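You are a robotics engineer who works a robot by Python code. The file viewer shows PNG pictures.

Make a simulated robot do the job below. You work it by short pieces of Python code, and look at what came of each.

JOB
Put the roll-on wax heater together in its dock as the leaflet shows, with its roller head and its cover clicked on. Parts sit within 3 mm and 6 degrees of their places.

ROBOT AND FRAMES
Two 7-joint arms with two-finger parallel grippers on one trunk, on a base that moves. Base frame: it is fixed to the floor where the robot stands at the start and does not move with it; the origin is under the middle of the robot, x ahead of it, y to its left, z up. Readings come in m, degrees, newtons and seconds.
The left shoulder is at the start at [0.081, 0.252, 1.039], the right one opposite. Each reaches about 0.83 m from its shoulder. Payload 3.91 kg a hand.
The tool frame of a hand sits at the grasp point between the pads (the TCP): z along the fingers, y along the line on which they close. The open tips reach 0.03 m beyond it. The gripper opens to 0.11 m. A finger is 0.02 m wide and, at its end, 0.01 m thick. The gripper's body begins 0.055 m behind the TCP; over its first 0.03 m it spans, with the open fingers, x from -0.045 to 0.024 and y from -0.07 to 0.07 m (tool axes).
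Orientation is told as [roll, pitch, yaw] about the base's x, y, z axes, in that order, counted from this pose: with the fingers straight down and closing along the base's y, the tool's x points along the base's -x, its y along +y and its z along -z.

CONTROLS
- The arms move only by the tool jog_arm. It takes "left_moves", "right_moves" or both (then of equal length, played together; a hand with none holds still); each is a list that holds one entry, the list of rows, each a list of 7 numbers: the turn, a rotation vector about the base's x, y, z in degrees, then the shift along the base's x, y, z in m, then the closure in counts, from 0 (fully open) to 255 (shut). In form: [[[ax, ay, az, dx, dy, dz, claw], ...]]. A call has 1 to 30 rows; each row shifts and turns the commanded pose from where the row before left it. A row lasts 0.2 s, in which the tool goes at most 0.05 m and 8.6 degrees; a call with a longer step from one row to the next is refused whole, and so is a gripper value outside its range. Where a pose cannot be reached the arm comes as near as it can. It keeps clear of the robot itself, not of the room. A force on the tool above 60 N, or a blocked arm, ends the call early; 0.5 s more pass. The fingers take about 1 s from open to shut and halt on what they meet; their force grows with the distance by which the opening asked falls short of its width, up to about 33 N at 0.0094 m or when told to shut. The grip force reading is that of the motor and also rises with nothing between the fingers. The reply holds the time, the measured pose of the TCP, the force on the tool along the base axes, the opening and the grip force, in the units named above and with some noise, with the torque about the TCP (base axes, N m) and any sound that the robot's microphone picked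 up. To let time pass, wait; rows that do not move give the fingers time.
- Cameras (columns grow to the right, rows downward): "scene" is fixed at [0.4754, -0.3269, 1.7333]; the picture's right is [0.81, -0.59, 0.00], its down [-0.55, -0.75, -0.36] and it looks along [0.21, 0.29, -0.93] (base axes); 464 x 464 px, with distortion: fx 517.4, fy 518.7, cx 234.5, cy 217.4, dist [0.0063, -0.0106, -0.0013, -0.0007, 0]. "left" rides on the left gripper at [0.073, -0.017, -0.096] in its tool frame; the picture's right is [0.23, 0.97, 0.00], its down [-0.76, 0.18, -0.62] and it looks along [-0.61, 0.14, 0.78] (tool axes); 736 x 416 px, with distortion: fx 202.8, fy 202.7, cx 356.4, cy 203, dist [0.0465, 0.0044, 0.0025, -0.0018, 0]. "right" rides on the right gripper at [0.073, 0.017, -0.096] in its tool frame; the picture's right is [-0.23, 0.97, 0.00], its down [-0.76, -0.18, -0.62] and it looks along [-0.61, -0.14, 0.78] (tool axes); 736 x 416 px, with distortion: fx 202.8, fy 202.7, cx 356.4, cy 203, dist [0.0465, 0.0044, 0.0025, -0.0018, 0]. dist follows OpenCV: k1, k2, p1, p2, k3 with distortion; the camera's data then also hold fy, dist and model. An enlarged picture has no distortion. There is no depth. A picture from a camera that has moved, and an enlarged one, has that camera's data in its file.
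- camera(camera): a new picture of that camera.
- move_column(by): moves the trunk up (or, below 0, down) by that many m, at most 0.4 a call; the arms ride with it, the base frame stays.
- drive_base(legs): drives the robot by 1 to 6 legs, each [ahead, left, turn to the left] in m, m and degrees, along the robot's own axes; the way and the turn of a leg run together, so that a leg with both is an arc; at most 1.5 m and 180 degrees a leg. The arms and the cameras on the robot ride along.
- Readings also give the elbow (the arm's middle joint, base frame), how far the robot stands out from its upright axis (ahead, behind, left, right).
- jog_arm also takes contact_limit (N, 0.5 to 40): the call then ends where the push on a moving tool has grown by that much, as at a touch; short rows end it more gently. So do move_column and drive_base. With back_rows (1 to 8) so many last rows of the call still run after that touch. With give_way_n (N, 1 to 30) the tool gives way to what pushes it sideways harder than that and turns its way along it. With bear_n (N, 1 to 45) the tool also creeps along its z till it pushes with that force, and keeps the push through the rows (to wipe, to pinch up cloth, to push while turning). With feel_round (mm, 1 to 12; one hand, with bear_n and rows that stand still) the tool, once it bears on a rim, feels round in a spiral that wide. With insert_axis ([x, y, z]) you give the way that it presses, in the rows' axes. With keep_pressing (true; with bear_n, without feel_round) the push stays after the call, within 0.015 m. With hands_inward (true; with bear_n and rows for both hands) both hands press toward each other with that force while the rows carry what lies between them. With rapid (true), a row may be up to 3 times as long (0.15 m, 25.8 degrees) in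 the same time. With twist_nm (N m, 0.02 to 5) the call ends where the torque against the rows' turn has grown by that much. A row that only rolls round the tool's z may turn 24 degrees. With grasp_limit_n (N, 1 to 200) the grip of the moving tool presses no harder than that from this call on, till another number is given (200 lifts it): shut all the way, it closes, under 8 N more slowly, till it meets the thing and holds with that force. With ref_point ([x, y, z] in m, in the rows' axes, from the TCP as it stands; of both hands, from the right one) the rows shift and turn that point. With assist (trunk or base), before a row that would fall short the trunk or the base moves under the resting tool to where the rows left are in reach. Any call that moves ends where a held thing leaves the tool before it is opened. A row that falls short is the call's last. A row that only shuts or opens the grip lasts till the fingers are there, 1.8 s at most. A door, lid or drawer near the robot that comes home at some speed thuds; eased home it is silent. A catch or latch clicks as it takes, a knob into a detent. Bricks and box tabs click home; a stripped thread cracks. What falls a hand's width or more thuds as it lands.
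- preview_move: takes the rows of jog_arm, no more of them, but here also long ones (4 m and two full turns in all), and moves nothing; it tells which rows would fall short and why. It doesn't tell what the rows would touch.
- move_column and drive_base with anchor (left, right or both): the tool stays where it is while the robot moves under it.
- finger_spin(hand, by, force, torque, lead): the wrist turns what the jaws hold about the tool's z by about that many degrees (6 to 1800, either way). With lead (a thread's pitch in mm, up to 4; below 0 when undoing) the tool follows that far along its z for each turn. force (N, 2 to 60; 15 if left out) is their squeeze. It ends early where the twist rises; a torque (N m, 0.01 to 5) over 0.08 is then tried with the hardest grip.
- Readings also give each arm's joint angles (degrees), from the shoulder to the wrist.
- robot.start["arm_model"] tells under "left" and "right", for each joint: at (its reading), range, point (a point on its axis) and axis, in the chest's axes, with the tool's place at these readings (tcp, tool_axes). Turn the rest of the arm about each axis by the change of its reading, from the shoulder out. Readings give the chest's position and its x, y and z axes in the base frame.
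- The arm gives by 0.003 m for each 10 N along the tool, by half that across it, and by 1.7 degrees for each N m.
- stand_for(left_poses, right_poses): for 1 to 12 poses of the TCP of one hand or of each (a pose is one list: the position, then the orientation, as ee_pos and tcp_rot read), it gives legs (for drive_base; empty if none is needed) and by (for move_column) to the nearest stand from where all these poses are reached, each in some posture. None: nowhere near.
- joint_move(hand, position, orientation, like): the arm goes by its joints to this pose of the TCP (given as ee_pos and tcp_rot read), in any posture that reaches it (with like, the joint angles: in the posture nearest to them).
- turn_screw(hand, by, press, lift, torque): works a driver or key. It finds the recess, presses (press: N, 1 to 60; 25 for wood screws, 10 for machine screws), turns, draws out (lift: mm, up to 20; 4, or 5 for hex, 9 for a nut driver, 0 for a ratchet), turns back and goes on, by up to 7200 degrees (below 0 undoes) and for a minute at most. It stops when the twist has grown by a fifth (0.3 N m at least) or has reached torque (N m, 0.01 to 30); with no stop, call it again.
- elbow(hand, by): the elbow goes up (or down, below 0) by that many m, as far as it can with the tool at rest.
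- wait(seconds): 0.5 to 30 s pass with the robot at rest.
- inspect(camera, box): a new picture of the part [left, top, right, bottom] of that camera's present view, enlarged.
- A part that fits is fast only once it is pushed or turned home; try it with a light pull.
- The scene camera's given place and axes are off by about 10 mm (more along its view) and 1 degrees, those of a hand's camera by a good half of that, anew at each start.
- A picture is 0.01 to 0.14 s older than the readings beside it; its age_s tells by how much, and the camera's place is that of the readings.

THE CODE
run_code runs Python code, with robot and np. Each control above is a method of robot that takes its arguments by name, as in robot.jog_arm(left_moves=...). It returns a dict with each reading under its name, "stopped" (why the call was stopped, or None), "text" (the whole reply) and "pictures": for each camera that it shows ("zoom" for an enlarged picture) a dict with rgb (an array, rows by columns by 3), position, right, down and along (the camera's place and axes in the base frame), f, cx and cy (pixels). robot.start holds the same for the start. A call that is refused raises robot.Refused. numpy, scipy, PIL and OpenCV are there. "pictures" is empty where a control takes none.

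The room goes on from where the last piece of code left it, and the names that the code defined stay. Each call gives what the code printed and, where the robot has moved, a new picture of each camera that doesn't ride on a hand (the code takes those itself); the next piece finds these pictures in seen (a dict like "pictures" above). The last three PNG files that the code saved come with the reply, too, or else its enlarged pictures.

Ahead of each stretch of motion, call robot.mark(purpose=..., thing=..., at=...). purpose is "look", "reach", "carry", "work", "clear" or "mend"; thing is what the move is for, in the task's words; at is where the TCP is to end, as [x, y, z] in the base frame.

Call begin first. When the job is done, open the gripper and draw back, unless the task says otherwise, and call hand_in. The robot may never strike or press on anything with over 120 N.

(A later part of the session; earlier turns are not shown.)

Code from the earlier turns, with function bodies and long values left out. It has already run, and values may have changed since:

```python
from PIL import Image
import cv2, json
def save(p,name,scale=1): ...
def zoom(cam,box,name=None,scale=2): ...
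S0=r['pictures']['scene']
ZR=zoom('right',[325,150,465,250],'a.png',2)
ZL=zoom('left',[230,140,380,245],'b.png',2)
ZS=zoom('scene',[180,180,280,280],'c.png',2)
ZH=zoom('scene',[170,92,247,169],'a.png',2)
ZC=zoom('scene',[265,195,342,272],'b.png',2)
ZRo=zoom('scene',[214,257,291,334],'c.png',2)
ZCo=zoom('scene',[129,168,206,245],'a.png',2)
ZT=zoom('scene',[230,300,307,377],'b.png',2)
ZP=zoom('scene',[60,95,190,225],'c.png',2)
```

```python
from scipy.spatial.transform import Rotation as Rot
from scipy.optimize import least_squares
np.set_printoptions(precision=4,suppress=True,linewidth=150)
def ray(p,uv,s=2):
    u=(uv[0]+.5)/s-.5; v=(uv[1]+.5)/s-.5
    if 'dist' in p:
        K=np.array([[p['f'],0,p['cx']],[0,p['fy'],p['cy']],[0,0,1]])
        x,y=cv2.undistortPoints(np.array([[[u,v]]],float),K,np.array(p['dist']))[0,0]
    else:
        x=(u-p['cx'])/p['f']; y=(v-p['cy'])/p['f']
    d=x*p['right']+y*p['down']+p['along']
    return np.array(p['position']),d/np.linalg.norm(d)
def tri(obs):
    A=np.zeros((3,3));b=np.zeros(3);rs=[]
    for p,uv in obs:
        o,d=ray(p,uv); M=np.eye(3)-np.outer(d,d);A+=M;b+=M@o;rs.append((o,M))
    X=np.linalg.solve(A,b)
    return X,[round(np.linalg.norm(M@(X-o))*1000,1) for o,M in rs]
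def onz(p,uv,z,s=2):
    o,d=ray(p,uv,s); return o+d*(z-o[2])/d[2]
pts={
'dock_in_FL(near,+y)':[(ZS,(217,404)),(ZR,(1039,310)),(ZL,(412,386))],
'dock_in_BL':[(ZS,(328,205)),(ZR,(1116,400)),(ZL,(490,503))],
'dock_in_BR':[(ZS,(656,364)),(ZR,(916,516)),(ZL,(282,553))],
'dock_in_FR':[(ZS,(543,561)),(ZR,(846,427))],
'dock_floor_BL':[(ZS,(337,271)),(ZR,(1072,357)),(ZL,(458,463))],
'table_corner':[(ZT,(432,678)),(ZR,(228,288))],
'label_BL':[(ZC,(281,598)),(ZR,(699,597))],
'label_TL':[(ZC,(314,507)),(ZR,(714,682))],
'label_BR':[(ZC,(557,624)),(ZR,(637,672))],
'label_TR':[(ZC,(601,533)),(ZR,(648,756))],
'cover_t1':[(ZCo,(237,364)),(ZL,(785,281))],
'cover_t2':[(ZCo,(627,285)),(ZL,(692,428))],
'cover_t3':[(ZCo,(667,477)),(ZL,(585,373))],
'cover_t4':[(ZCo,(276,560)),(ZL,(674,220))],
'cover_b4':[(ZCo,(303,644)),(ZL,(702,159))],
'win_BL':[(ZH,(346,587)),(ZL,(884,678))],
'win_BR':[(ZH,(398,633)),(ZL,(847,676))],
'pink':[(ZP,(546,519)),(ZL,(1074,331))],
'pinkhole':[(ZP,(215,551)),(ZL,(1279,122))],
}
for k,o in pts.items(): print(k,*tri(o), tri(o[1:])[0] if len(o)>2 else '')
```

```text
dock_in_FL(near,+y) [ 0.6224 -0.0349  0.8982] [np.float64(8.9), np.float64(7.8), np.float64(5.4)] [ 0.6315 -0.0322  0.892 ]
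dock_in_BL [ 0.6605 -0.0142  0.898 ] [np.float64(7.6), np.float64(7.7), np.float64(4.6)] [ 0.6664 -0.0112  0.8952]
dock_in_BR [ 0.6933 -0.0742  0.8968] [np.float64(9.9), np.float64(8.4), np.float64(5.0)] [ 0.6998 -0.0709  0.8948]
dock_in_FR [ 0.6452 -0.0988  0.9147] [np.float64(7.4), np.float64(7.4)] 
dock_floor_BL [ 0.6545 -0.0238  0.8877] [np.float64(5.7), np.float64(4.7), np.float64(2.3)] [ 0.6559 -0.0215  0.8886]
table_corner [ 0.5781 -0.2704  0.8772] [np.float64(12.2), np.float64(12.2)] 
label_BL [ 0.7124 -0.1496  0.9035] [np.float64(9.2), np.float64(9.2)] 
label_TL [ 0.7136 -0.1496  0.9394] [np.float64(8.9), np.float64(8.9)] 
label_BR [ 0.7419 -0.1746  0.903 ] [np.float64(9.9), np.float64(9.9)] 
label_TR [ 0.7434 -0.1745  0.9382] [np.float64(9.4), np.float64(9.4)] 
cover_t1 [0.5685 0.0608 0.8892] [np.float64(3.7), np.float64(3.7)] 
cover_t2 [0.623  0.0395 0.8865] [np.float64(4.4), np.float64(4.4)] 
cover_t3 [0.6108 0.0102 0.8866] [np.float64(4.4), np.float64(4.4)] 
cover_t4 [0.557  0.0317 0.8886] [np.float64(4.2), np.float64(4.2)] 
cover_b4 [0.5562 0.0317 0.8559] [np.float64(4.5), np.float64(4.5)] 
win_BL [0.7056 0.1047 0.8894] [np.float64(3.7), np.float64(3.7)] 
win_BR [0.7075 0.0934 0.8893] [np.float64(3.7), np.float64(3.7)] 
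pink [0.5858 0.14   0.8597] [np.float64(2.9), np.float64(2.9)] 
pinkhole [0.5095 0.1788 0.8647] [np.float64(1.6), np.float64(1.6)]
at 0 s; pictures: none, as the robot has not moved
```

```python
def camR(p): 
    R=np.array([p['right'],p['down'],p['along']]).T
    U,_,V=np.linalg.svd(R); return U@V
for z in (ZS,ZH,ZC,ZRo,ZCo,ZT,ZP): z['cam']='scene'
ZR['cam']='right'; ZL['cam']='left'
def pose_of(p,P):
    c=p['cam']; R=camR(p)
    dr=np.array([P[c+'_r%d'%i] for i in range(3)]); dt=np.array([P[c+'_t%d'%i] for i in range(3)])
    return np.array(p['position'])+R@dt, R@Rot.from_rotvec(dr).as_matrix()
def proj(p,X,P,s=2):
    o,R=pose_of(p,P); q=(np.atleast_2d(X)-o)@R
    x=q[:,0]/q[:,2]; y=q[:,1]/q[:,2]
    if 'dist' in p:
        k1,k2,p1,p2,k3=p['dist']; r2=x*x+y*y; g=1+k1*r2+k2*r2*r2
        x,y=x*g+2*p1*x*y+p2*(r2+2*x*x), y*g+p1*(r2+2*y*y)+2*p2*x*y
    u=p['f']*x+p['cx']; v=p.get('fy',p['f'])*y+p['cy']
    return np.stack([(u+.5)*s-.5,(v+.5)*s-.5],1)
def cal(p,P):
    o,R=pose_of(p,P); q=dict(p); q.update(position=o,right=R[:,0],down=R[:,1],along=R[:,2]); return q
P={}; PRI={}
for c,st,sr in (('scene',.010,1.0),('right',.005,.55),('left',.005,.55)):
    for i in range(3):
        P[c+'_r%d'%i]=0.; PRI[c+'_r%d'%i]=(0,np.radians(sr)*.8)
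        P[c+'_t%d'%i]=0.; PRI[c+'_t%d'%i]=(0,st*(1.3 if i==2 else .8))
P['zt']=0.86
def obj(n,lx,ly,lz,P):
    # local x: away from the front face (depth), y: left along long axis
    a=P[n+'_a']; return np.array([P[n+'_x']+lx*np.cos(a)-ly*np.sin(a),P[n+'_y']+lx*np.sin(a)+ly*np.cos(a),P['zt']+lz])
def corner(n,dim,sx,sy,h):
    return lambda P: obj(n,sx*P[dim+'_d']/2,sy*P[dim+'_w']/2,(P[h] if isinstance(h,str) else h),P)
def free(n,X):
    for i in range(3): P.setdefault(n+'_%d'%i,float(X[i]))
    return lambda P: np.array([P[n+'_%d'%i] for i in range(3)])
def ontable(n,X,h=0.):
    for i in range(2): P.setdefault(n+'_%d'%i,float(X[i]))
    return lambda P: np.array([P[n+'_0'],P[n+'_1'],P['zt']+h])
P.update(dock_x=.655,dock_y=-.055,dock_a=.46,dki_w=.07,dki_d=.043,dock_h=.035,dkf_w=.066,dkf_d=.04,dock_f=.012,
 heat_x=.72,heat_y=.1,heat_a=.17,ho_w=.065,ho_d=.038,hi_w=.056,hi_d=.028,heat_h=.095,
 cart_x=.735,cart_y=-.155,cart_a=.87,co_w=.052,co_d=.024,cart_h=.1,lab_w=.04,lab_d=.024,lab_0=.03,lab_1=.065,
 cov_x=.59,cov_y=.035,cov_a=1.2,cv_w=.058,cv_d=.032,cov_h=.033,
 rol_x=.61,rol_y=-.19,rol_a=.17,ro_w=.052,ro_d=.026,rol_h=.012)
OBS=[]
def add(f,*ob,sig=2.0,tag=''):
    for p,uv in ob: OBS.append((p,np.array(uv,float),f,sig,tag))
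add(corner('dock','dki',-1,1,'dock_h'),*pts['dock_in_FL(near,+y)'][:1],tag='dFL')
add(corner('dock','dki',-1,1,'dock_h'),*pts['dock_in_FL(near,+y)'][1:],sig=3,tag='dFL')
add(corner('dock','dki',1,1,'dock_h'),*pts['dock_in_BL'],tag='dBL')
add(corner('dock','dki',1,-1,'dock_h'),*pts['dock_in_BR'],tag='dBR')
add(corner('dock','dki',-1,-1,'dock_h'),*pts['dock_in_FR'],tag='dFR')
add(corner('dock','dkf',1,1,'dock_f'),*pts['dock_floor_BL'],tag='dfBL')
add(corner('dock','dkf',1,-1,'dock_f'),(ZR,(902,457)),(ZL,(318,493)),tag='dfBR')
add(ontable('tc',[.578,-.27],-.001),*pts['table_corner'],sig=4,tag='tc')
add(corner('cart','lab',-1,1,'lab_0'),*pts['label_BL'],sig=1.2,tag='l')
add(corner('cart','lab',-1,1,'lab_1'),*pts['label_TL'],sig=1.2,tag='l')
add(corner('cart','lab',-1,-1,'lab_0'),*pts['label_BR'],sig=1.2,tag='l')
add(corner('cart','lab',-1,-1,'lab_1'),*pts['label_TR'],sig=1.2,tag='l')
for (sx,sy,uv) in ((-1,1,(301,412)),(1,1,(316,233)),(1,-1,(697,268)),(-1,-1,(689,447))): add(corner('cart','co',sx,sy,'cart_h'),(ZC,uv),sig=4,tag='ct')
add(corner('cart','co',-1,1,0),(ZC,(218,650)),(ZR,(700,530)),sig=4,tag='cb')
add(corner('cart','co',-1,-1,0),(ZC,(568,682)),(ZR,(625,620)),sig=4,tag='cb')
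add(corner('cart','co',1,1,0),(ZR,(756,552)),sig=4,tag='cb')
add(lambda P: np.array([0,0,0.]),tag='') 
PRI['lab_d']=(.0245,.001)
add(corner('cov','cv',1,1,'cov_h'),*pts['cover_t1'],tag='cv')
add(corner('cov','cv',1,-1,'cov_h'),*pts['cover_t2'],tag='cv')
add(corner('cov','cv',-1,-1,'cov_h'),*pts['cover_t3'],tag='cv')
add(corner('cov','cv',-1,1,'cov_h'),*pts['cover_t4'],tag='cv')
add(corner('cov','cv',-1,1,0),*pts['cover_b4'],tag='cv')
add(corner('cov','cv',-1,-1,0),(ZCo,(685,566)),tag='cv')
add(corner('cov','cv',1,1,0),(ZL,(806,217)),tag='cv')
for (sx,sy,uv) in ((-1,1,(212,270)),(1,1,(402,108)),(1,-1,(703,372)),(-1,-1,(514,540))): add(corner('heat','ho',sx,sy,'heat_h'),(ZH,uv),sig=4,tag='ht')
for (sx,sy,uv) in ((-1,1,(262,262)),(1,1,(400,145)),(1,-1,(658,374)),(-1,-1,(515,494))): add(corner('heat','hi',sx,sy,'heat_h'),(ZH,uv),sig=3,tag='hi')
add(corner('heat','ho',-1,1,0),(ZH,(251,603)),(ZL,(975,603)),sig=4,tag='hb')
add(corner('heat','ho',-1,-1,0),(ZH,(522,848)),(ZL,(789,599)),sig=4,tag='hb')
add(corner('heat','ho',1,-1,0),(ZH,(696,699)),sig=4,tag='hb')
add(free('wBL',[.7056,.1047,.889]),*pts['win_BL'],sig=1.2); add(free('wBR',[.7075,.0934,.889]),*pts['win_BR'],sig=1.2)
add(ontable('pk',[.586,.14],.002),*pts['pink'],tag='pk'); add(ontable('ph',[.51,.179],.001),*pts['pinkhole'],tag='ph')
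add(corner('rol','ro',-1,1,0),(ZRo,(266,427)),(ZR,(598,270)),sig=4,tag='ro')
add(corner('rol','ro',-1,-1,0),(ZRo,(538,662)),(ZR,(451,331)),sig=4,tag='ro')
for (sx,sy,uv) in ((-1,1,(268,398)),(1,1,(386,272)),(1,-1,(661,508)),(-1,-1,(543,640))): add(corner('rol','ro',sx,sy,'rol_h'),(ZRo,uv),sig=4,tag='rt')
def solve(verbose=True,fixed=()):
    keys=[k for k in P if k not in fixed]; x0=np.array([P[k] for k in keys])
    def res(x):
        Q=dict(P); Q.update(zip(keys,x)); r=[]
        for p,uv,f,sig,tag in OBS: r+=list((proj(p,f(Q),Q)[0]-uv)/sig)
        for k,(m,s) in PRI.items(): r.append((Q[k]-m)/s)
        r+=list((x-x0)*1e-1)
        return np.array(r)
    s=least_squares(res,x0,loss='soft_l1',f_scale=2,x_scale=1e-3,max_nfev=30)
    P.update(zip(keys,map(float,s.x))); C=np.linalg.inv(s.jac.T@s.jac); SD=dict(zip(keys,np.sqrt(np.diag(C))))
    r=res(s.x)
    if verbose:
        print('rms',np.sqrt(np.mean(r[:2*len(OBS)]**2)))
        for i,(p,uv,f,sig,tag) in enumerate(OBS):
            e=r[2*i:2*i+2]
            if np.abs(e).max()>2: print('  big',i,tag,p['cam'],uv,e*sig)
    return SD
def show(SD,keys=None):
    print('; '.join(('%s %.2f°±%.2f'%(k,np.degrees(P[k]),np.degrees(SD[k])) if (k.endswith('_a') or '_r' in k) else '%s %.1f±%.1f'%(k,P[k]*1e3,SD[k]*1e3)) for k in SD if keys is None or any(k.startswith(q) for q in keys)))
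SD=solve(); show(SD)
```

```text
rms 1.4926445807509137
  big 5 dBL left [490. 503.] [1.132  4.6899]
  big 10 dFR right [846. 427.] [-5.0613  3.3046]
  big 11 dfBL scene [337. 271.] [2.0084 7.6382]
  big 13 dfBL left [458. 463.] [31.0557 -6.489 ]
  big 14 dfBR right [902. 457.] [5.2087 1.2575]
  big 15 dfBR left [318. 493.] [-4.823   2.6094]
scene_r0 0.22°±0.22; scene_t0 -4.5±6.0; scene_r1 0.61°±0.19; scene_t1 -7.5±4.4; scene_r2 -1.51°±0.31; scene_t2 17.6±9.2; right_r0 0.61°±0.32; right_t0 -3.1±3.7; right_r1 -0.18°±0.33; right_t1 -1.2±3.3; right_r2 0.15°±0.28; right_t2 -2.3±4.5; left_r0 0.14°±0.30; left_t0 -0.2±3.7; left_r1 -0.23°±0.33; left_t1 1.9±3.4; left_r2 -0.15°±0.30; left_t2 1.4±4.7; zt 852.1±9.2; dock_x 663.4±6.7; dock_y -53.4±3.6; dock_a 27.96°±0.40; dki_w 67.8±1.3; dki_d 44.0±0.9; dock_h 39.4±1.1; dkf_w 58.6±1.5; dkf_d 33.6±2.0; dock_f 20.2±1.6; heat_x 731.1±7.8; heat_y 103.7±4.6; heat_a 10.30°±0.45; ho_w 61.8±1.2; ho_d 38.3±0.9; hi_w 53.2±1.1; hi_d 28.1±0.7; heat_h 96.1±1.9; cart_x 751.6±8.0; cart_y -147.4±4.4; cart_a 49.97°±0.40; co_w 50.8±1.0; co_d 24.7±0.7; cart_h 103.5±2.4; lab_w 39.2±0.7; lab_d 26.3±0.9; lab_0 29.8±1.0; lab_1 68.7±1.5; cov_x 596.9±5.8; cov_y 35.7±3.7; cov_a 68.52°±0.39; cv_w 57.5±1.1; cv_d 31.5±0.6; cov_h 33.7±0.9; rol_x 629.8±6.2; rol_y -178.6±4.4; rol_a 13.71°±0.58; ro_w 50.5±1.0; ro_d 24.7±0.7; rol_h 15.9±2.4; tc_0 591.7±5.7; tc_1 -271.3±5.6; wBL_0 710.0±7.5; wBL_1 105.5±4.5; wBL_2 889.8±8.7; wBR_0 712.1±7.5; wBR_1 94.3±4.4; wBR_2 889.9±8.7; pk_0 593.1±5.9; pk_1 140.6±4.8; ph_0 517.5±5.0; ph_1 180.7±5.2
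at 0 s; pictures: none, as the robot has not moved
```

```python
OBS[:]=[o for o in OBS if not (o[4]=='dfBL' and o[0]['cam']!='scene') and o[4]!='' or o[4]=='' ]
OBS[:]=[o for o in OBS if not (o[4]=='dfBL' and o[0]['cam']!='scene')]
SD=solve(); show(SD)
zt=P['zt']
def pz(n,z): return [P[n+'_x'],P[n+'_y'],zt+z,0,0,np.degrees(P[n+'_a'])]
Lp=[pz('heat',.085),pz('heat',.16),pz('dock',.1),pz('dock',.2),pz('cov',.035)]
Rp=[pz('cart',.095),pz('cart',.2),pz('dock',.23),pz('dock',.1),pz('rol',.035)]
print(robot.stand_for(left_poses=Lp,right_poses=Rp))
print(robot.stand_for(right_poses=Lp+Rp))
for uv in [(0,700),(530,710)]: print(onz(cal(dict(S0,cam='scene'),P),uv,zt))
Sc=cal(dict(S0,cam='scene'),P)
print('edge',onz(Sc,(0,345),zt),onz(Sc,(533,712),zt),onz(Sc,(815,268),zt))
print('leaflet bottom',onz(Sc,(347,192),zt),onz(Sc,(712,412),zt))
print('leg foot',onz(Sc,(484,748),0),onz(Sc,(108,472),0))
```

```text
rms 0.5900442480786894
  big 10 dFR right [846. 427.] [-4.2237  3.5811]
scene_r0 0.33°±0.22; scene_t0 -4.0±5.9; scene_r1 0.65°±0.19; scene_t1 -6.5±4.4; scene_r2 -1.40°±0.31; scene_t2 14.2±9.0; right_r0 0.56°±0.32; right_t0 -2.6±3.6; right_r1 -0.25°±0.33; right_t1 -1.8±3.4; right_r2 0.04°±0.28; right_t2 -2.5±4.5; left_r0 0.08°±0.30; left_t0 -0.5±3.7; left_r1 0.02°±0.32; left_t1 2.3±3.4; left_r2 0.03°±0.29; left_t2 1.5±4.7; zt 849.6±9.2; dock_x 665.7±6.6; dock_y -52.5±3.6; dock_a 27.88°±0.39; dki_w 68.2±1.2; dki_d 44.4±0.9; dock_h 38.8±1.0; dkf_w 64.2±1.6; dkf_d 40.6±1.7; dock_f 13.5±1.5; heat_x 734.1±7.7; heat_y 105.7±4.5; heat_a 10.16°±0.45; ho_w 62.3±1.2; ho_d 38.6±0.9; hi_w 53.6±1.1; hi_d 28.3±0.7; heat_h 96.4±1.9; cart_x 754.1±7.9; cart_y -147.5±4.3; cart_a 49.88°±0.39; co_w 51.2±1.0; co_d 24.9±0.7; cart_h 103.8±2.3; lab_w 39.5±0.7; lab_d 26.2±0.9; lab_0 29.4±1.0; lab_1 68.5±1.4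; cov_x 598.7±5.7; cov_y 37.3±3.7; cov_a 68.42°±0.38; cv_w 57.8±1.0; cv_d 31.7±0.6; cov_h 33.8±0.9; rol_x 631.3±6.1; rol_y -178.7±4.3; rol_a 13.59°±0.57; ro_w 50.8±1.0; ro_d 24.8±0.7; rol_h 16.2±2.4; tc_0 592.8±5.7; tc_1 -271.9±5.4; wBL_0 712.8±7.4; wBL_1 107.4±4.5; wBL_2 887.5±8.7; wBR_0 714.9±7.4; wBR_1 96.2±4.4; wBR_2 887.6±8.7; pk_0 595.2±5.8; pk_1 143.0±4.7; ph_0 519.2±5.0; ph_1 183.4±5.2
{'stopped': None, 'text': 'legs: [[0.225, 0.0, 0.0]]\nby: 0.0', 'legs': [[0.225, 0.0, 0.0]], 'by': 0.0, 'pictures': {}}
{'stopped': None, 'text': 'legs: [[0.225, 0.15, 0.0]]\nby: 0.0', 'legs': [[0.225, 0.15, 0.0]], 'by': 0.0, 'pictures': {}}
[ 0.2412 -0.016   0.8496]
[ 0.5925 -0.2691  0.8496]
edge [0.3815 0.2778 0.8496] [ 0.5936 -0.2718  0.8496] [ 1.068  -0.089   0.8496]
leaflet bottom [0.7377 0.2401 0.8496] [ 0.8871 -0.1493  0.8496]
leg foot [ 0.6079 -0.2297  0.    ] [0.3336 0.5249 0.    ]
at 0 s; pictures: scene
```

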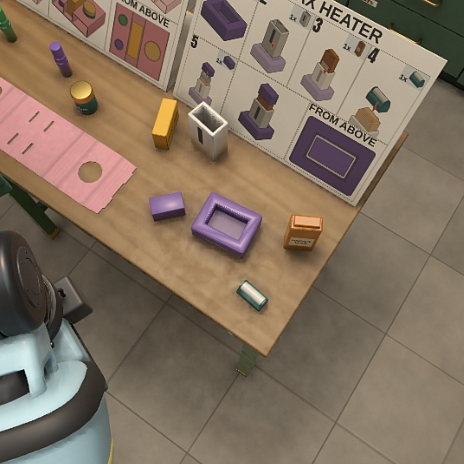

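```python
def st(r,h='right'):
    print('t',r['time_s'],'stopped',r['stopped'],'| pos',r[h+'_ee_pos'],'rot',r[h+'_tcp_rot'],'F',r[h+'_wrist_force'],'M',r[h+'_moment'],'open',r[h+'_opening'],'grip',r[h+'_grip_force'])
robot.mark(purpose='reach',thing='heater',at=[P['heat_x'],P['heat_y'],zt+0.09])
r=robot.drive_base(legs=[[0.16,-0.07,21]])
print(r['text']); R_last=r
for c in ['left','right']:
    p=robot.camera(camera=c)['pictures'][c]; p['cam']=c; globals()[c[0].upper()+'1']=p; save(p,c+'.png',2)
```

```text
time_s: 1.9
left_ee_pos: [0.5114, 0.2213, 1.1554]
left_tcp_rot: [0.0, 0.0, 21.0]
left_wrist_force: [-0.1, -0.1, 0.1]
left_moment: [0.02, 0.04, -0.01]
left_opening: 0.11
left_grip_force: 0.1
left_joint angles: [153.4, 27.8, -73.0, 96.1, 122.7, -115.2, 80.0]
left_elbow: [0.3491, 0.4404, 1.1984]
right_ee_pos: [0.5988, -0.0453, 1.197]
right_tcp_rot: [-0.1, 0.0, 20.9]
right_wrist_force: [-0.6, 0.3, -1.1]
right_moment: [0.0, 0.03, -0.01]
right_opening: 0.1098
right_grip_force: 0.1
right_joint angles: [166.0, 33.4, -82.9, 93.5, -49.3, 115.2, -108.1]
right_elbow: [0.5891, -0.3189, 1.2396]
trunk travel left (down, up): [-0.3, 0.214]
robot x, y, heading: [0.1658, -0.0409, 21.2]
stands out: [0.463, 0.315, 0.454, 0.481]
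chest position: [0.2269, -0.0147, 1.0507]
chest axes: [[0.7775, 0.2973, -0.5542], [-0.3571, 0.9341, 0.0001], [0.5176, 0.1978, 0.8324]]
at 2 s; pictures: scene, left.png, right.png
```

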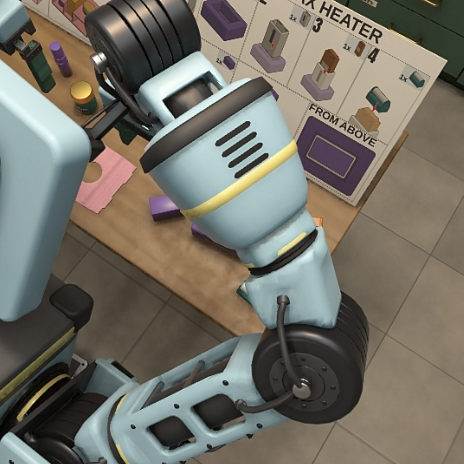

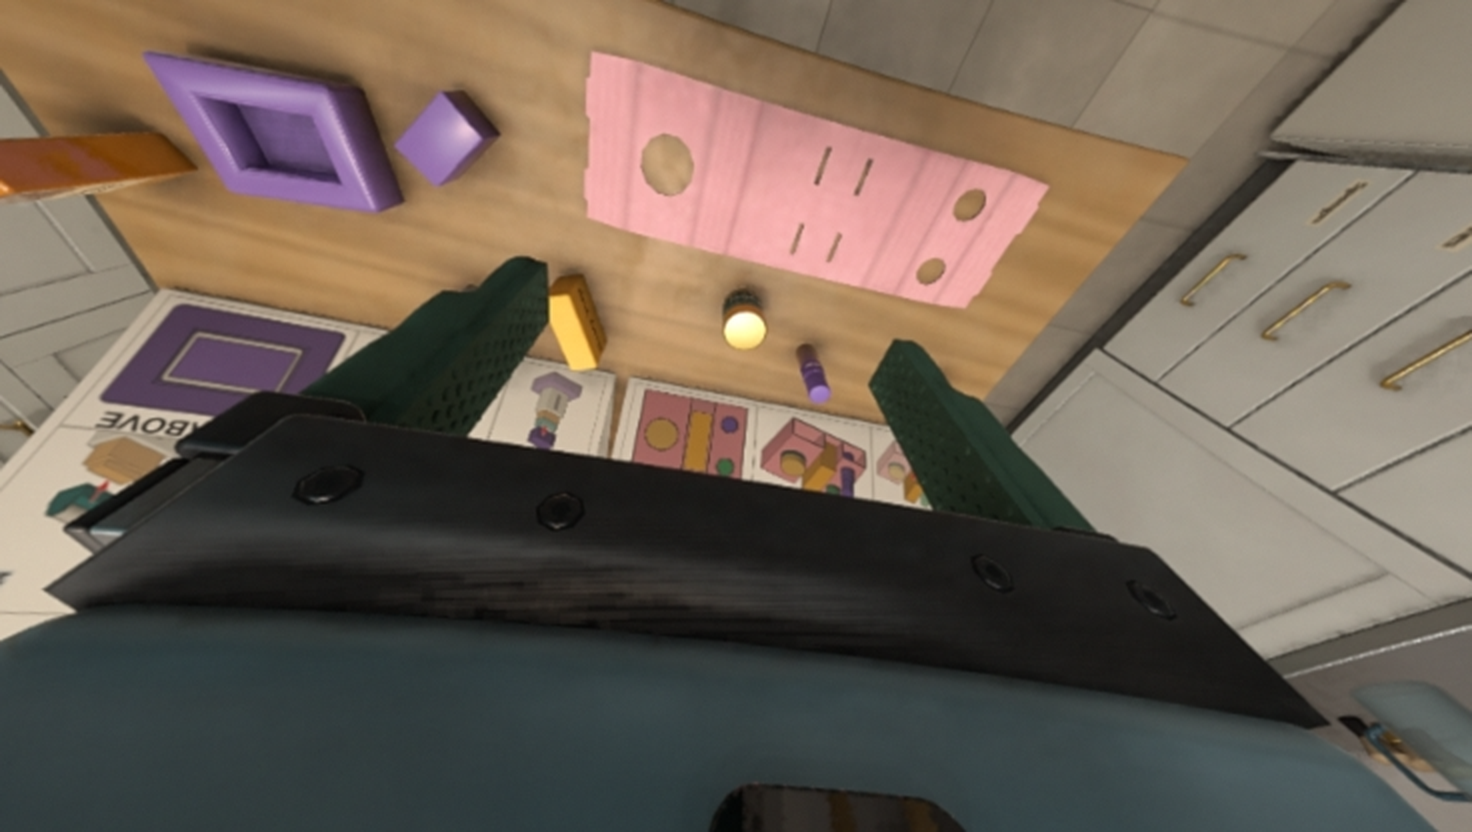

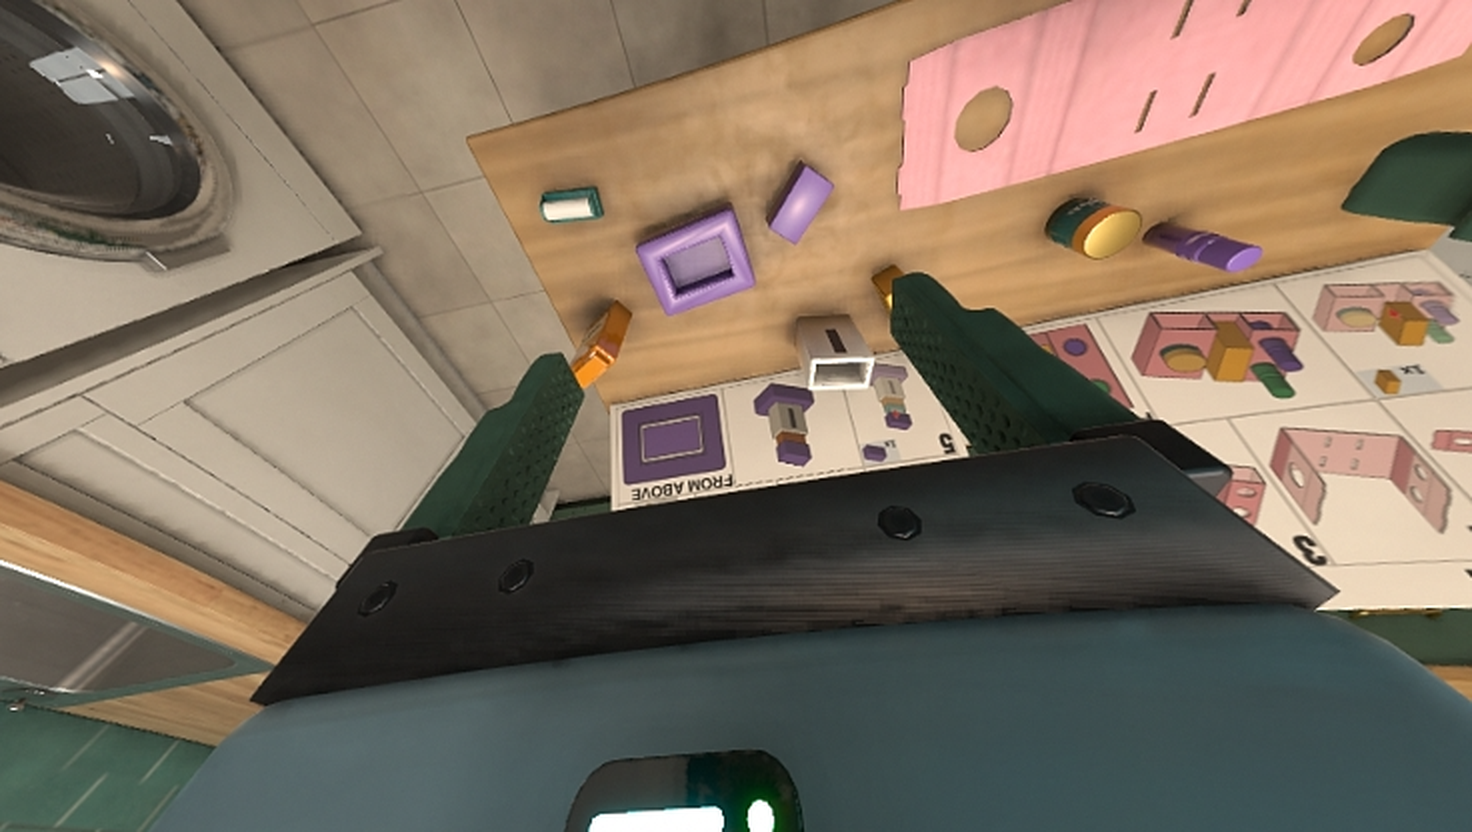

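```python
_z0=zoom
def zoom(cam,box,name=None,scale=2):
    z=_z0(cam,box,name,scale); z['cam']=cam; return z
def overlay(p,name,scale=2,only=None):
    im=np.array(Image.fromarray(p['rgb']).resize((p['rgb'].shape[1]*scale,p['rgb'].shape[0]*scale),Image.LANCZOS))
    for f in only:
        u,v=proj(p,f(P),P,scale)[0]
        cv2.circle(im,(int(round(u)),int(round(v))),3,(255,0,0),1)
    Image.fromarray(im).save(name)
A1=zoom('right',[300,72,430,165],'a.png'); A2=zoom('right',[360,140,483,209],'b.png'); A3=zoom('right',[225,55,355,200],'c.png')
```

```text
at 2 s; pictures: a.png, b.png, c.png
```

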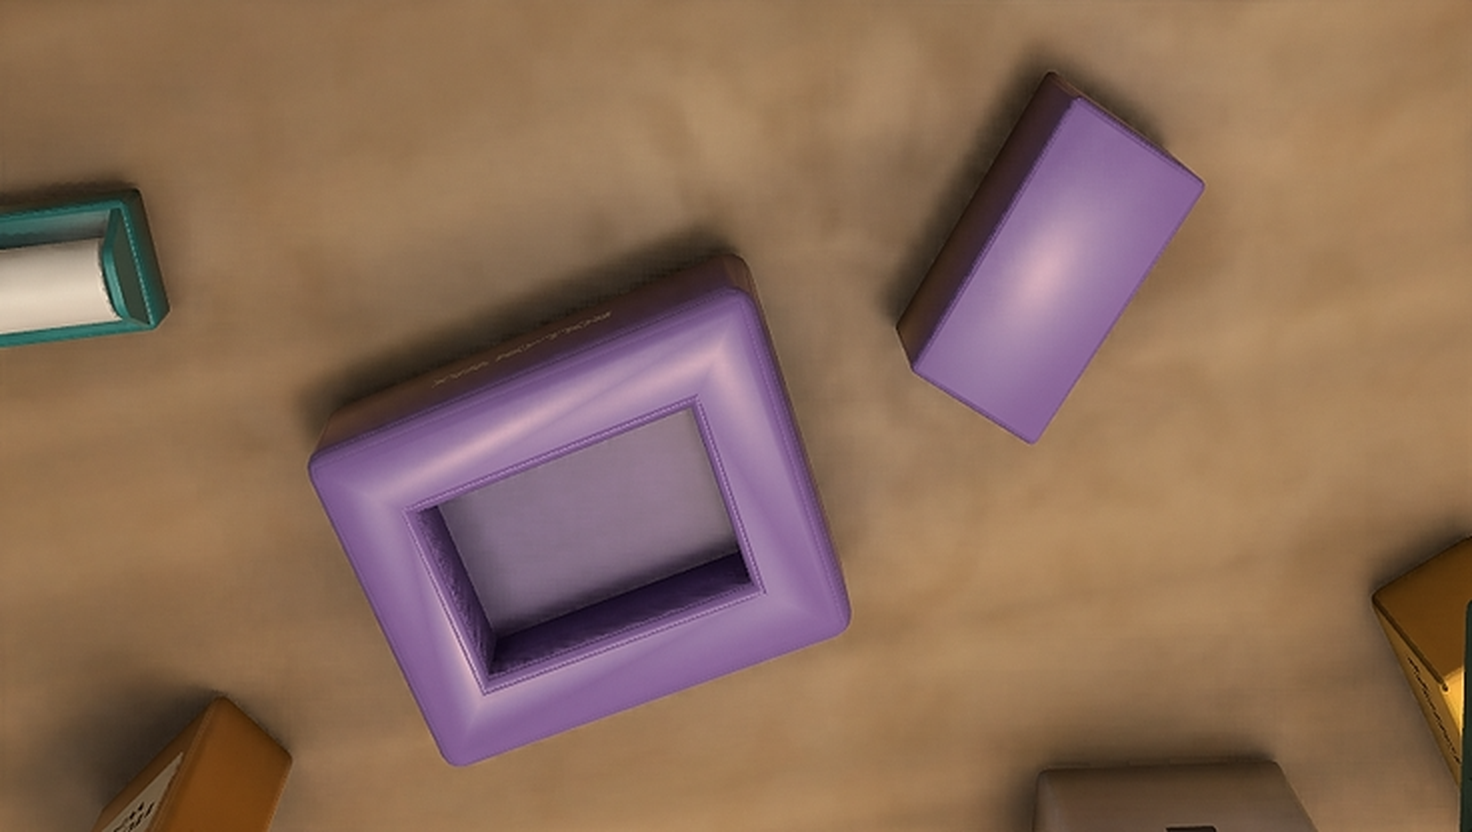

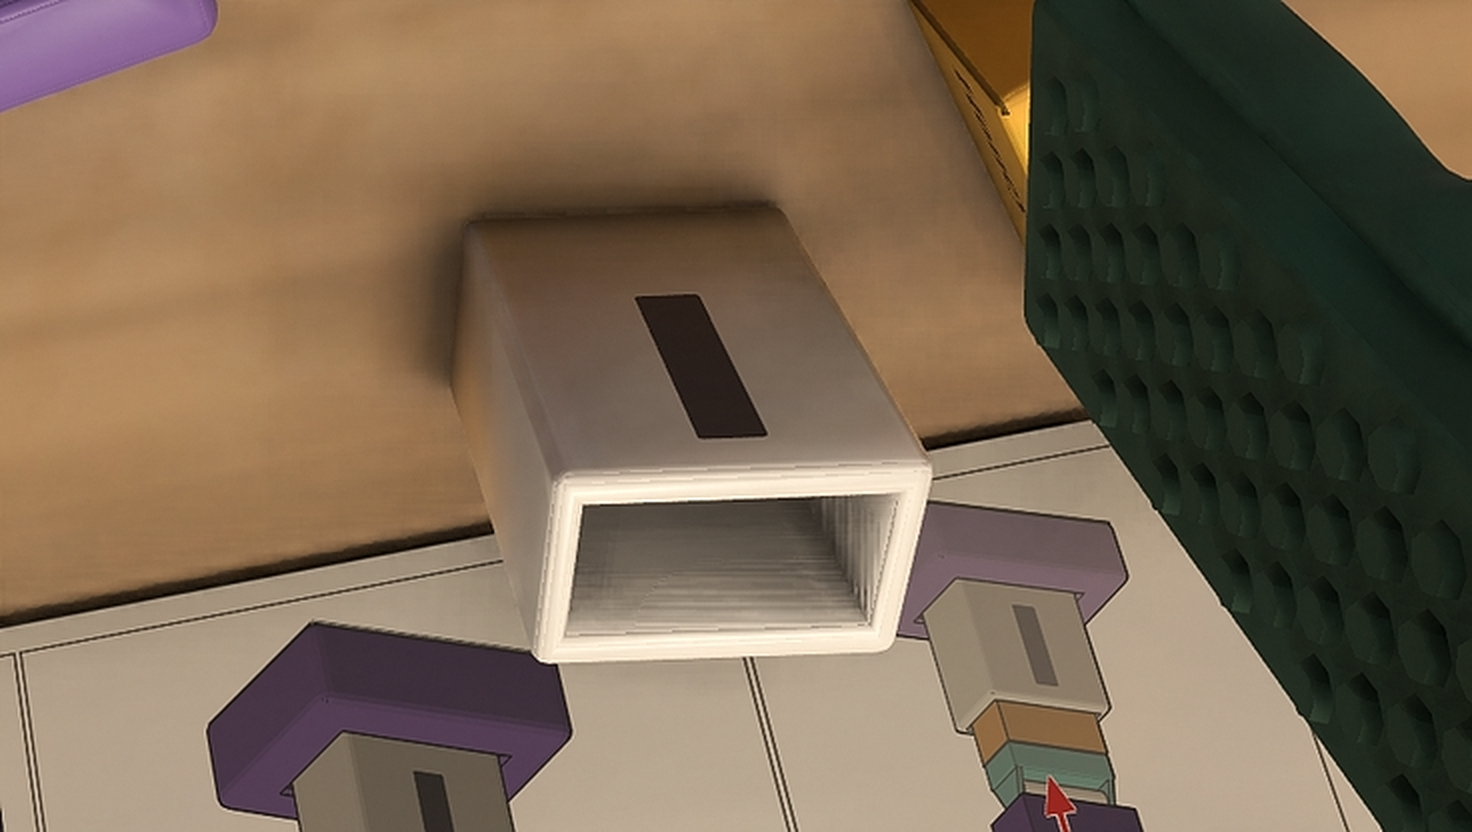

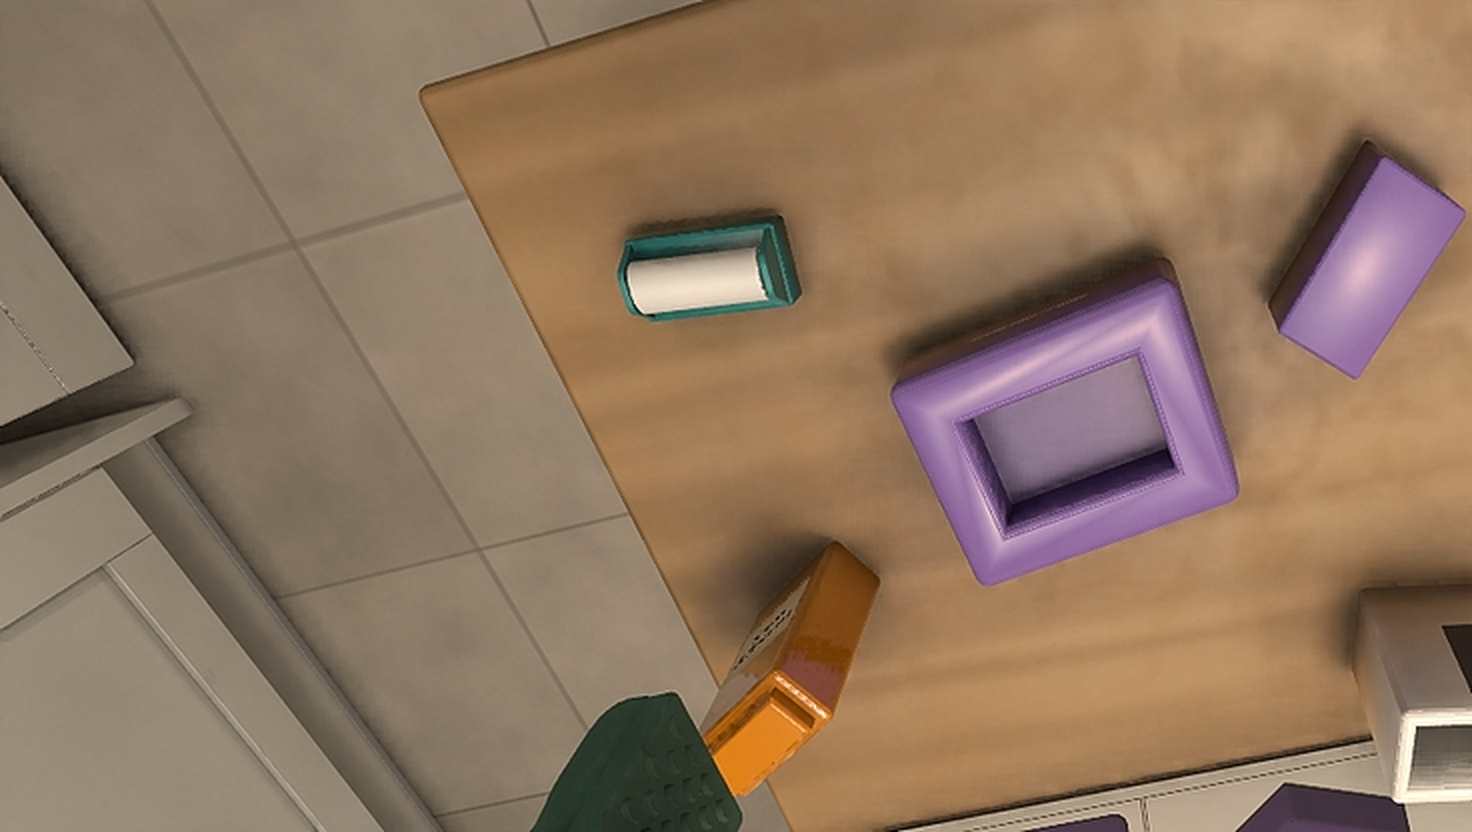

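```python
B1=zoom('left',[60,10,260,122],'a.png'); B2=zoom('left',[280,15,420,125],'b.png'); A4=zoom('right',[435,15,565,115],'c.png')
```

```text
at 2 s; pictures: a.png, b.png, c.png
```

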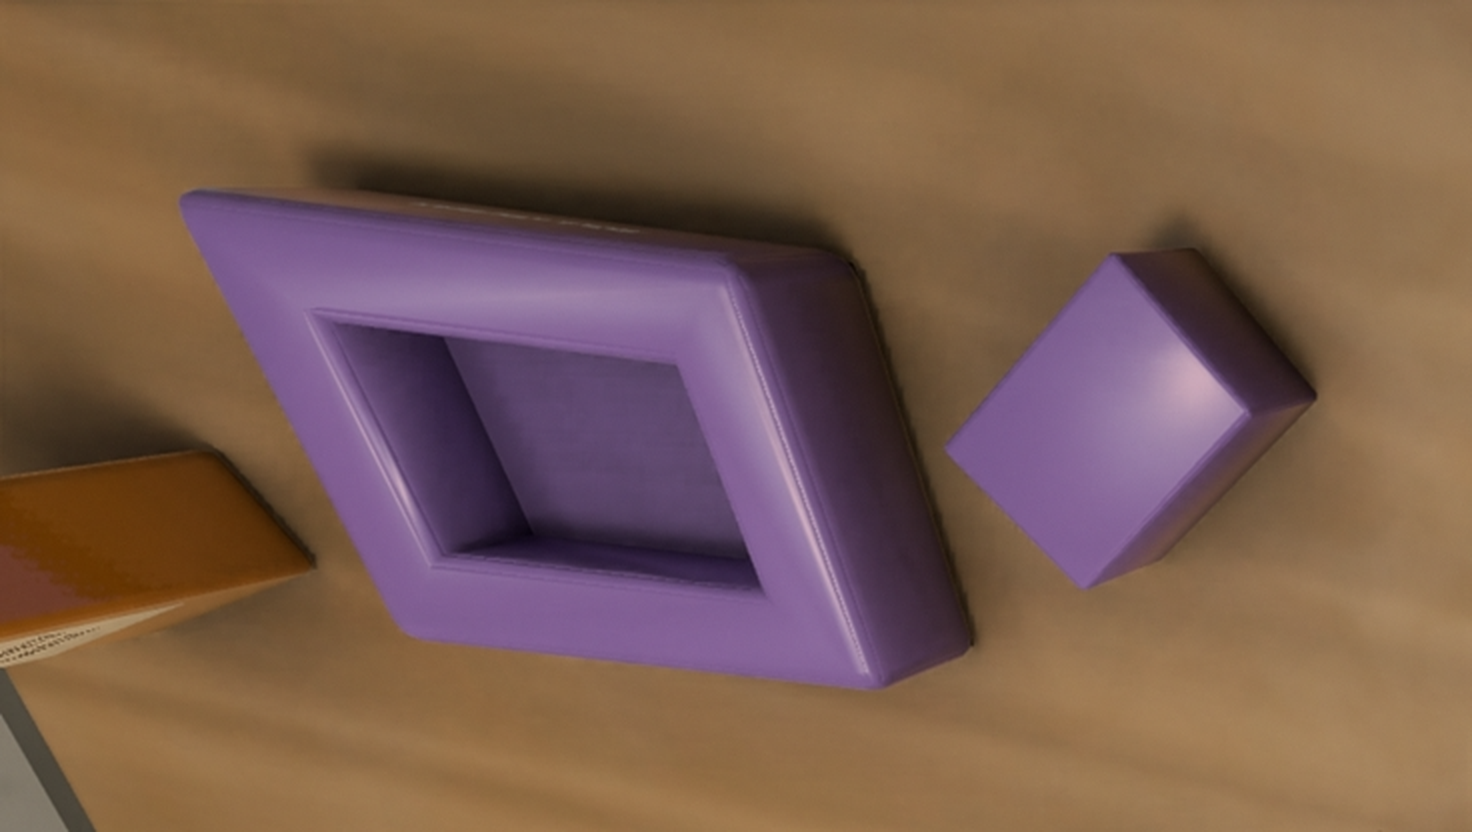

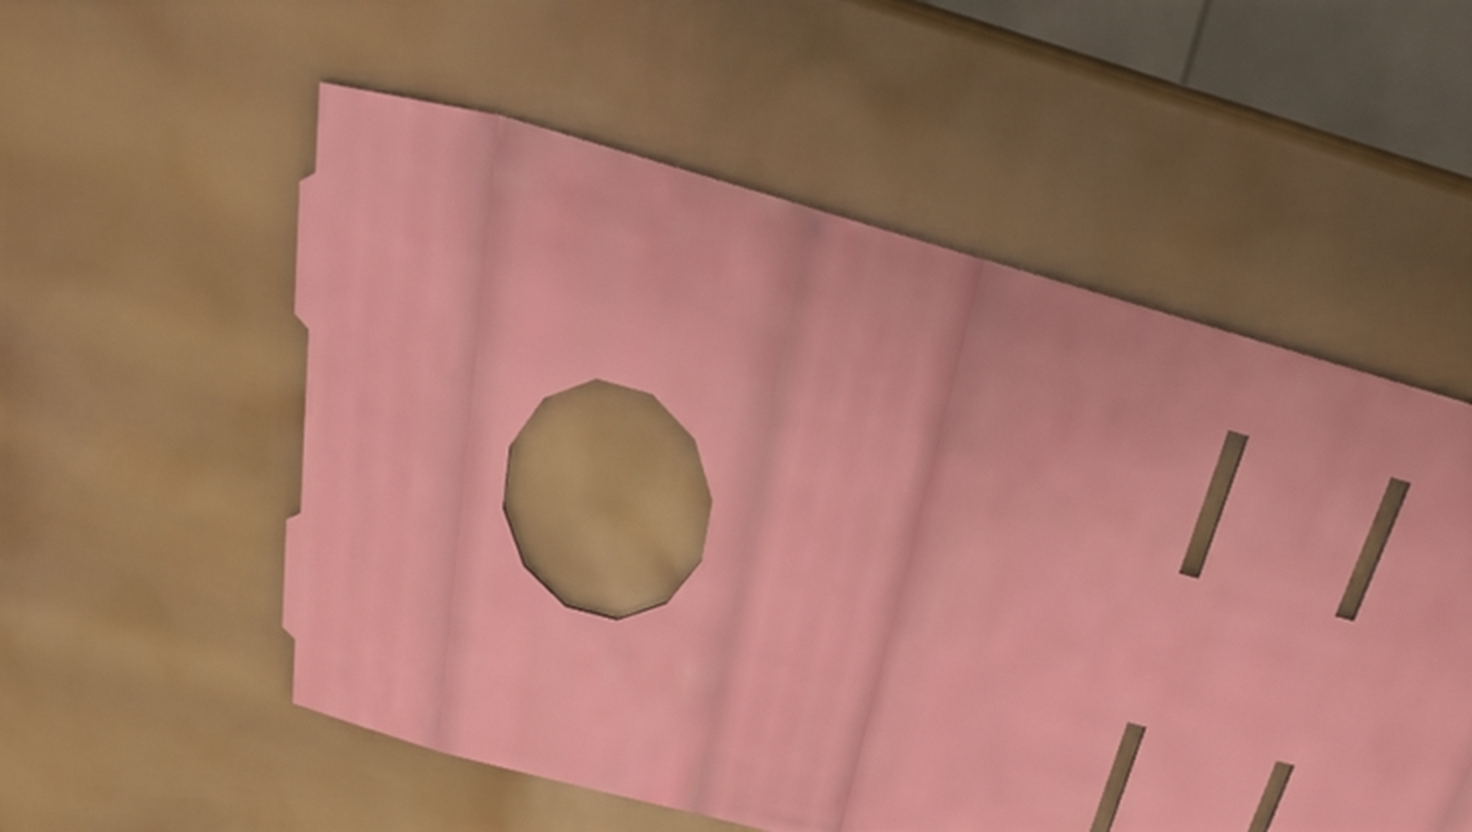

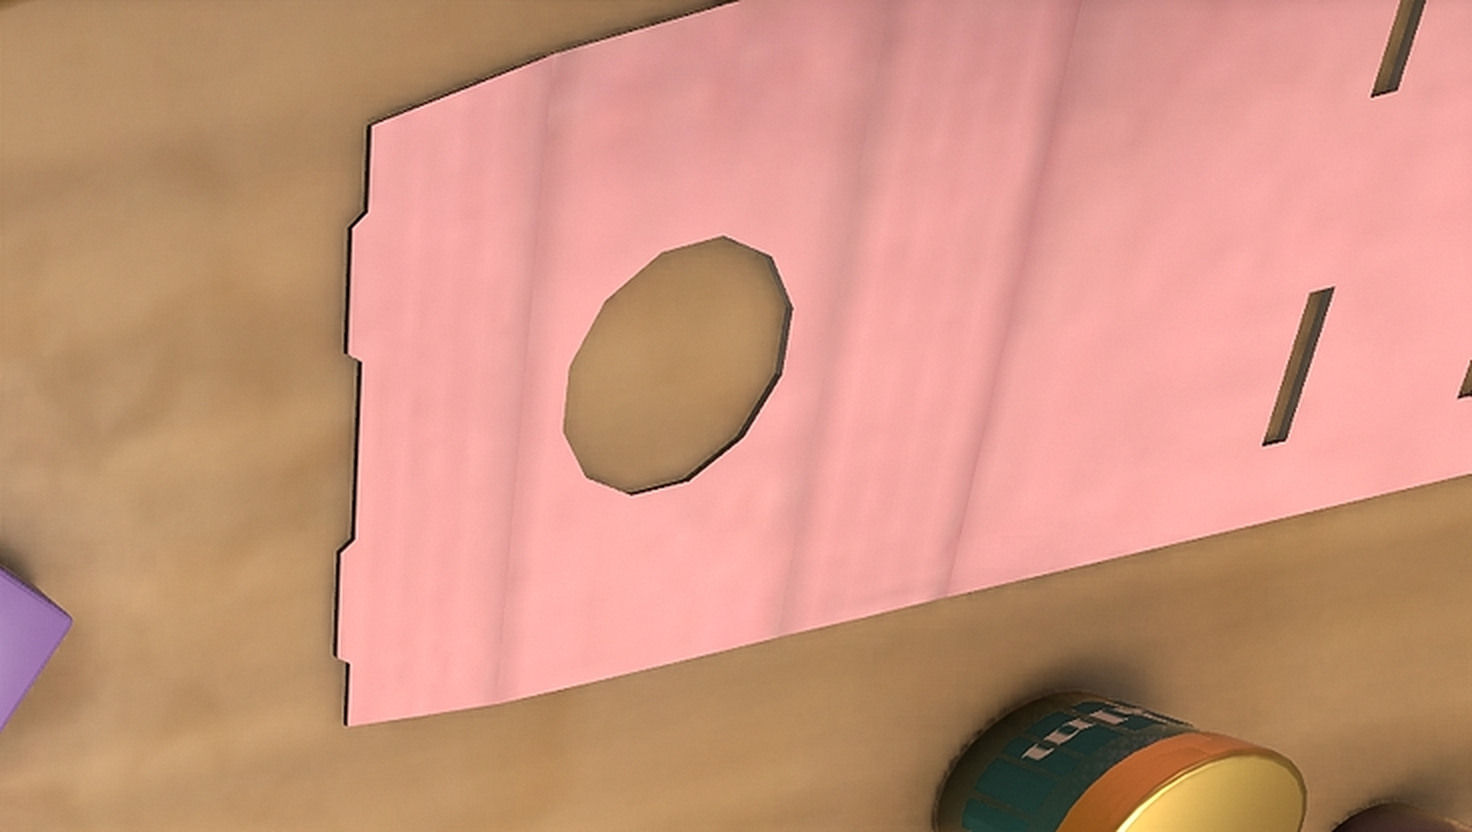

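```python
F1=zoom('right',[400,120,523,189],'a.png'); F2=zoom('right',[215,160,338,229],'b.png')
def R_of(rot): # base<-tool
    return Rot.from_euler('xyz',rot,degrees=True).as_matrix()@np.diag([-1.,1,-1])
def tool_from_pic(p):
    # nominal tool pose from the picture's nominal camera pose
    Rc=camR(p); return np.array(p['position'])-(Rc@RCT[p['cam']].T)@TC[p['cam']], Rc@RCT[p['cam']].T
TC={'right':np.array([.073,.017,-.096]),'left':np.array([.073,-.017,-.096])}
RCT={}
for c,pp in (('right',[(ZR,robot.start),(A1,R_last)]),('left',[(ZL,robot.start),(B1,R_last)])):
    for p,r in pp:
        Rt=R_of(r[c+'_tcp_rot']); print(c,Rt.T@(p['position']-np.array(r[c+'_ee_pos'])),(Rt.T@camR(p)).T.ravel())
print(A1['position'],A2['position'],A3['position'],A4['position'],F1['position'],F2['position'])
print(A1['along'],A2['along'],A3['along'],F1['along'])
```

```text
right [ 0.0721  0.018  -0.0977] [-0.2269  0.9739 -0.0005 -0.76   -0.1774 -0.6253 -0.6091 -0.1415  0.7804]
right [ 0.0711  0.015  -0.0973] [-0.2274  0.9738 -0.0022 -0.762  -0.1793 -0.6222 -0.6063 -0.1398  0.7828]
left [ 0.0748 -0.0175 -0.0957] [ 0.2271  0.9739 -0.0003 -0.7607  0.1772 -0.6245 -0.6081  0.1421  0.781 ]
left [ 0.0731 -0.018  -0.0951] [ 0.2273  0.9738 -0.0005 -0.7622  0.1775 -0.6226 -0.6062  0.1419  0.7826]
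[ 0.527  -0.0565  1.2943] [ 0.527  -0.0565  1.2943] [ 0.527  -0.0565  1.2943] [ 0.527  -0.0565  1.2943] [ 0.527  -0.0565  1.2943] [ 0.527  -0.0565  1.2943]
[ 0.6168  0.0844 -0.7826] [ 0.6168  0.0844 -0.7826] [ 0.6168  0.0844 -0.7826] [ 0.6168  0.0844 -0.7826]
at 2 s; pictures: a.png, b.png
```

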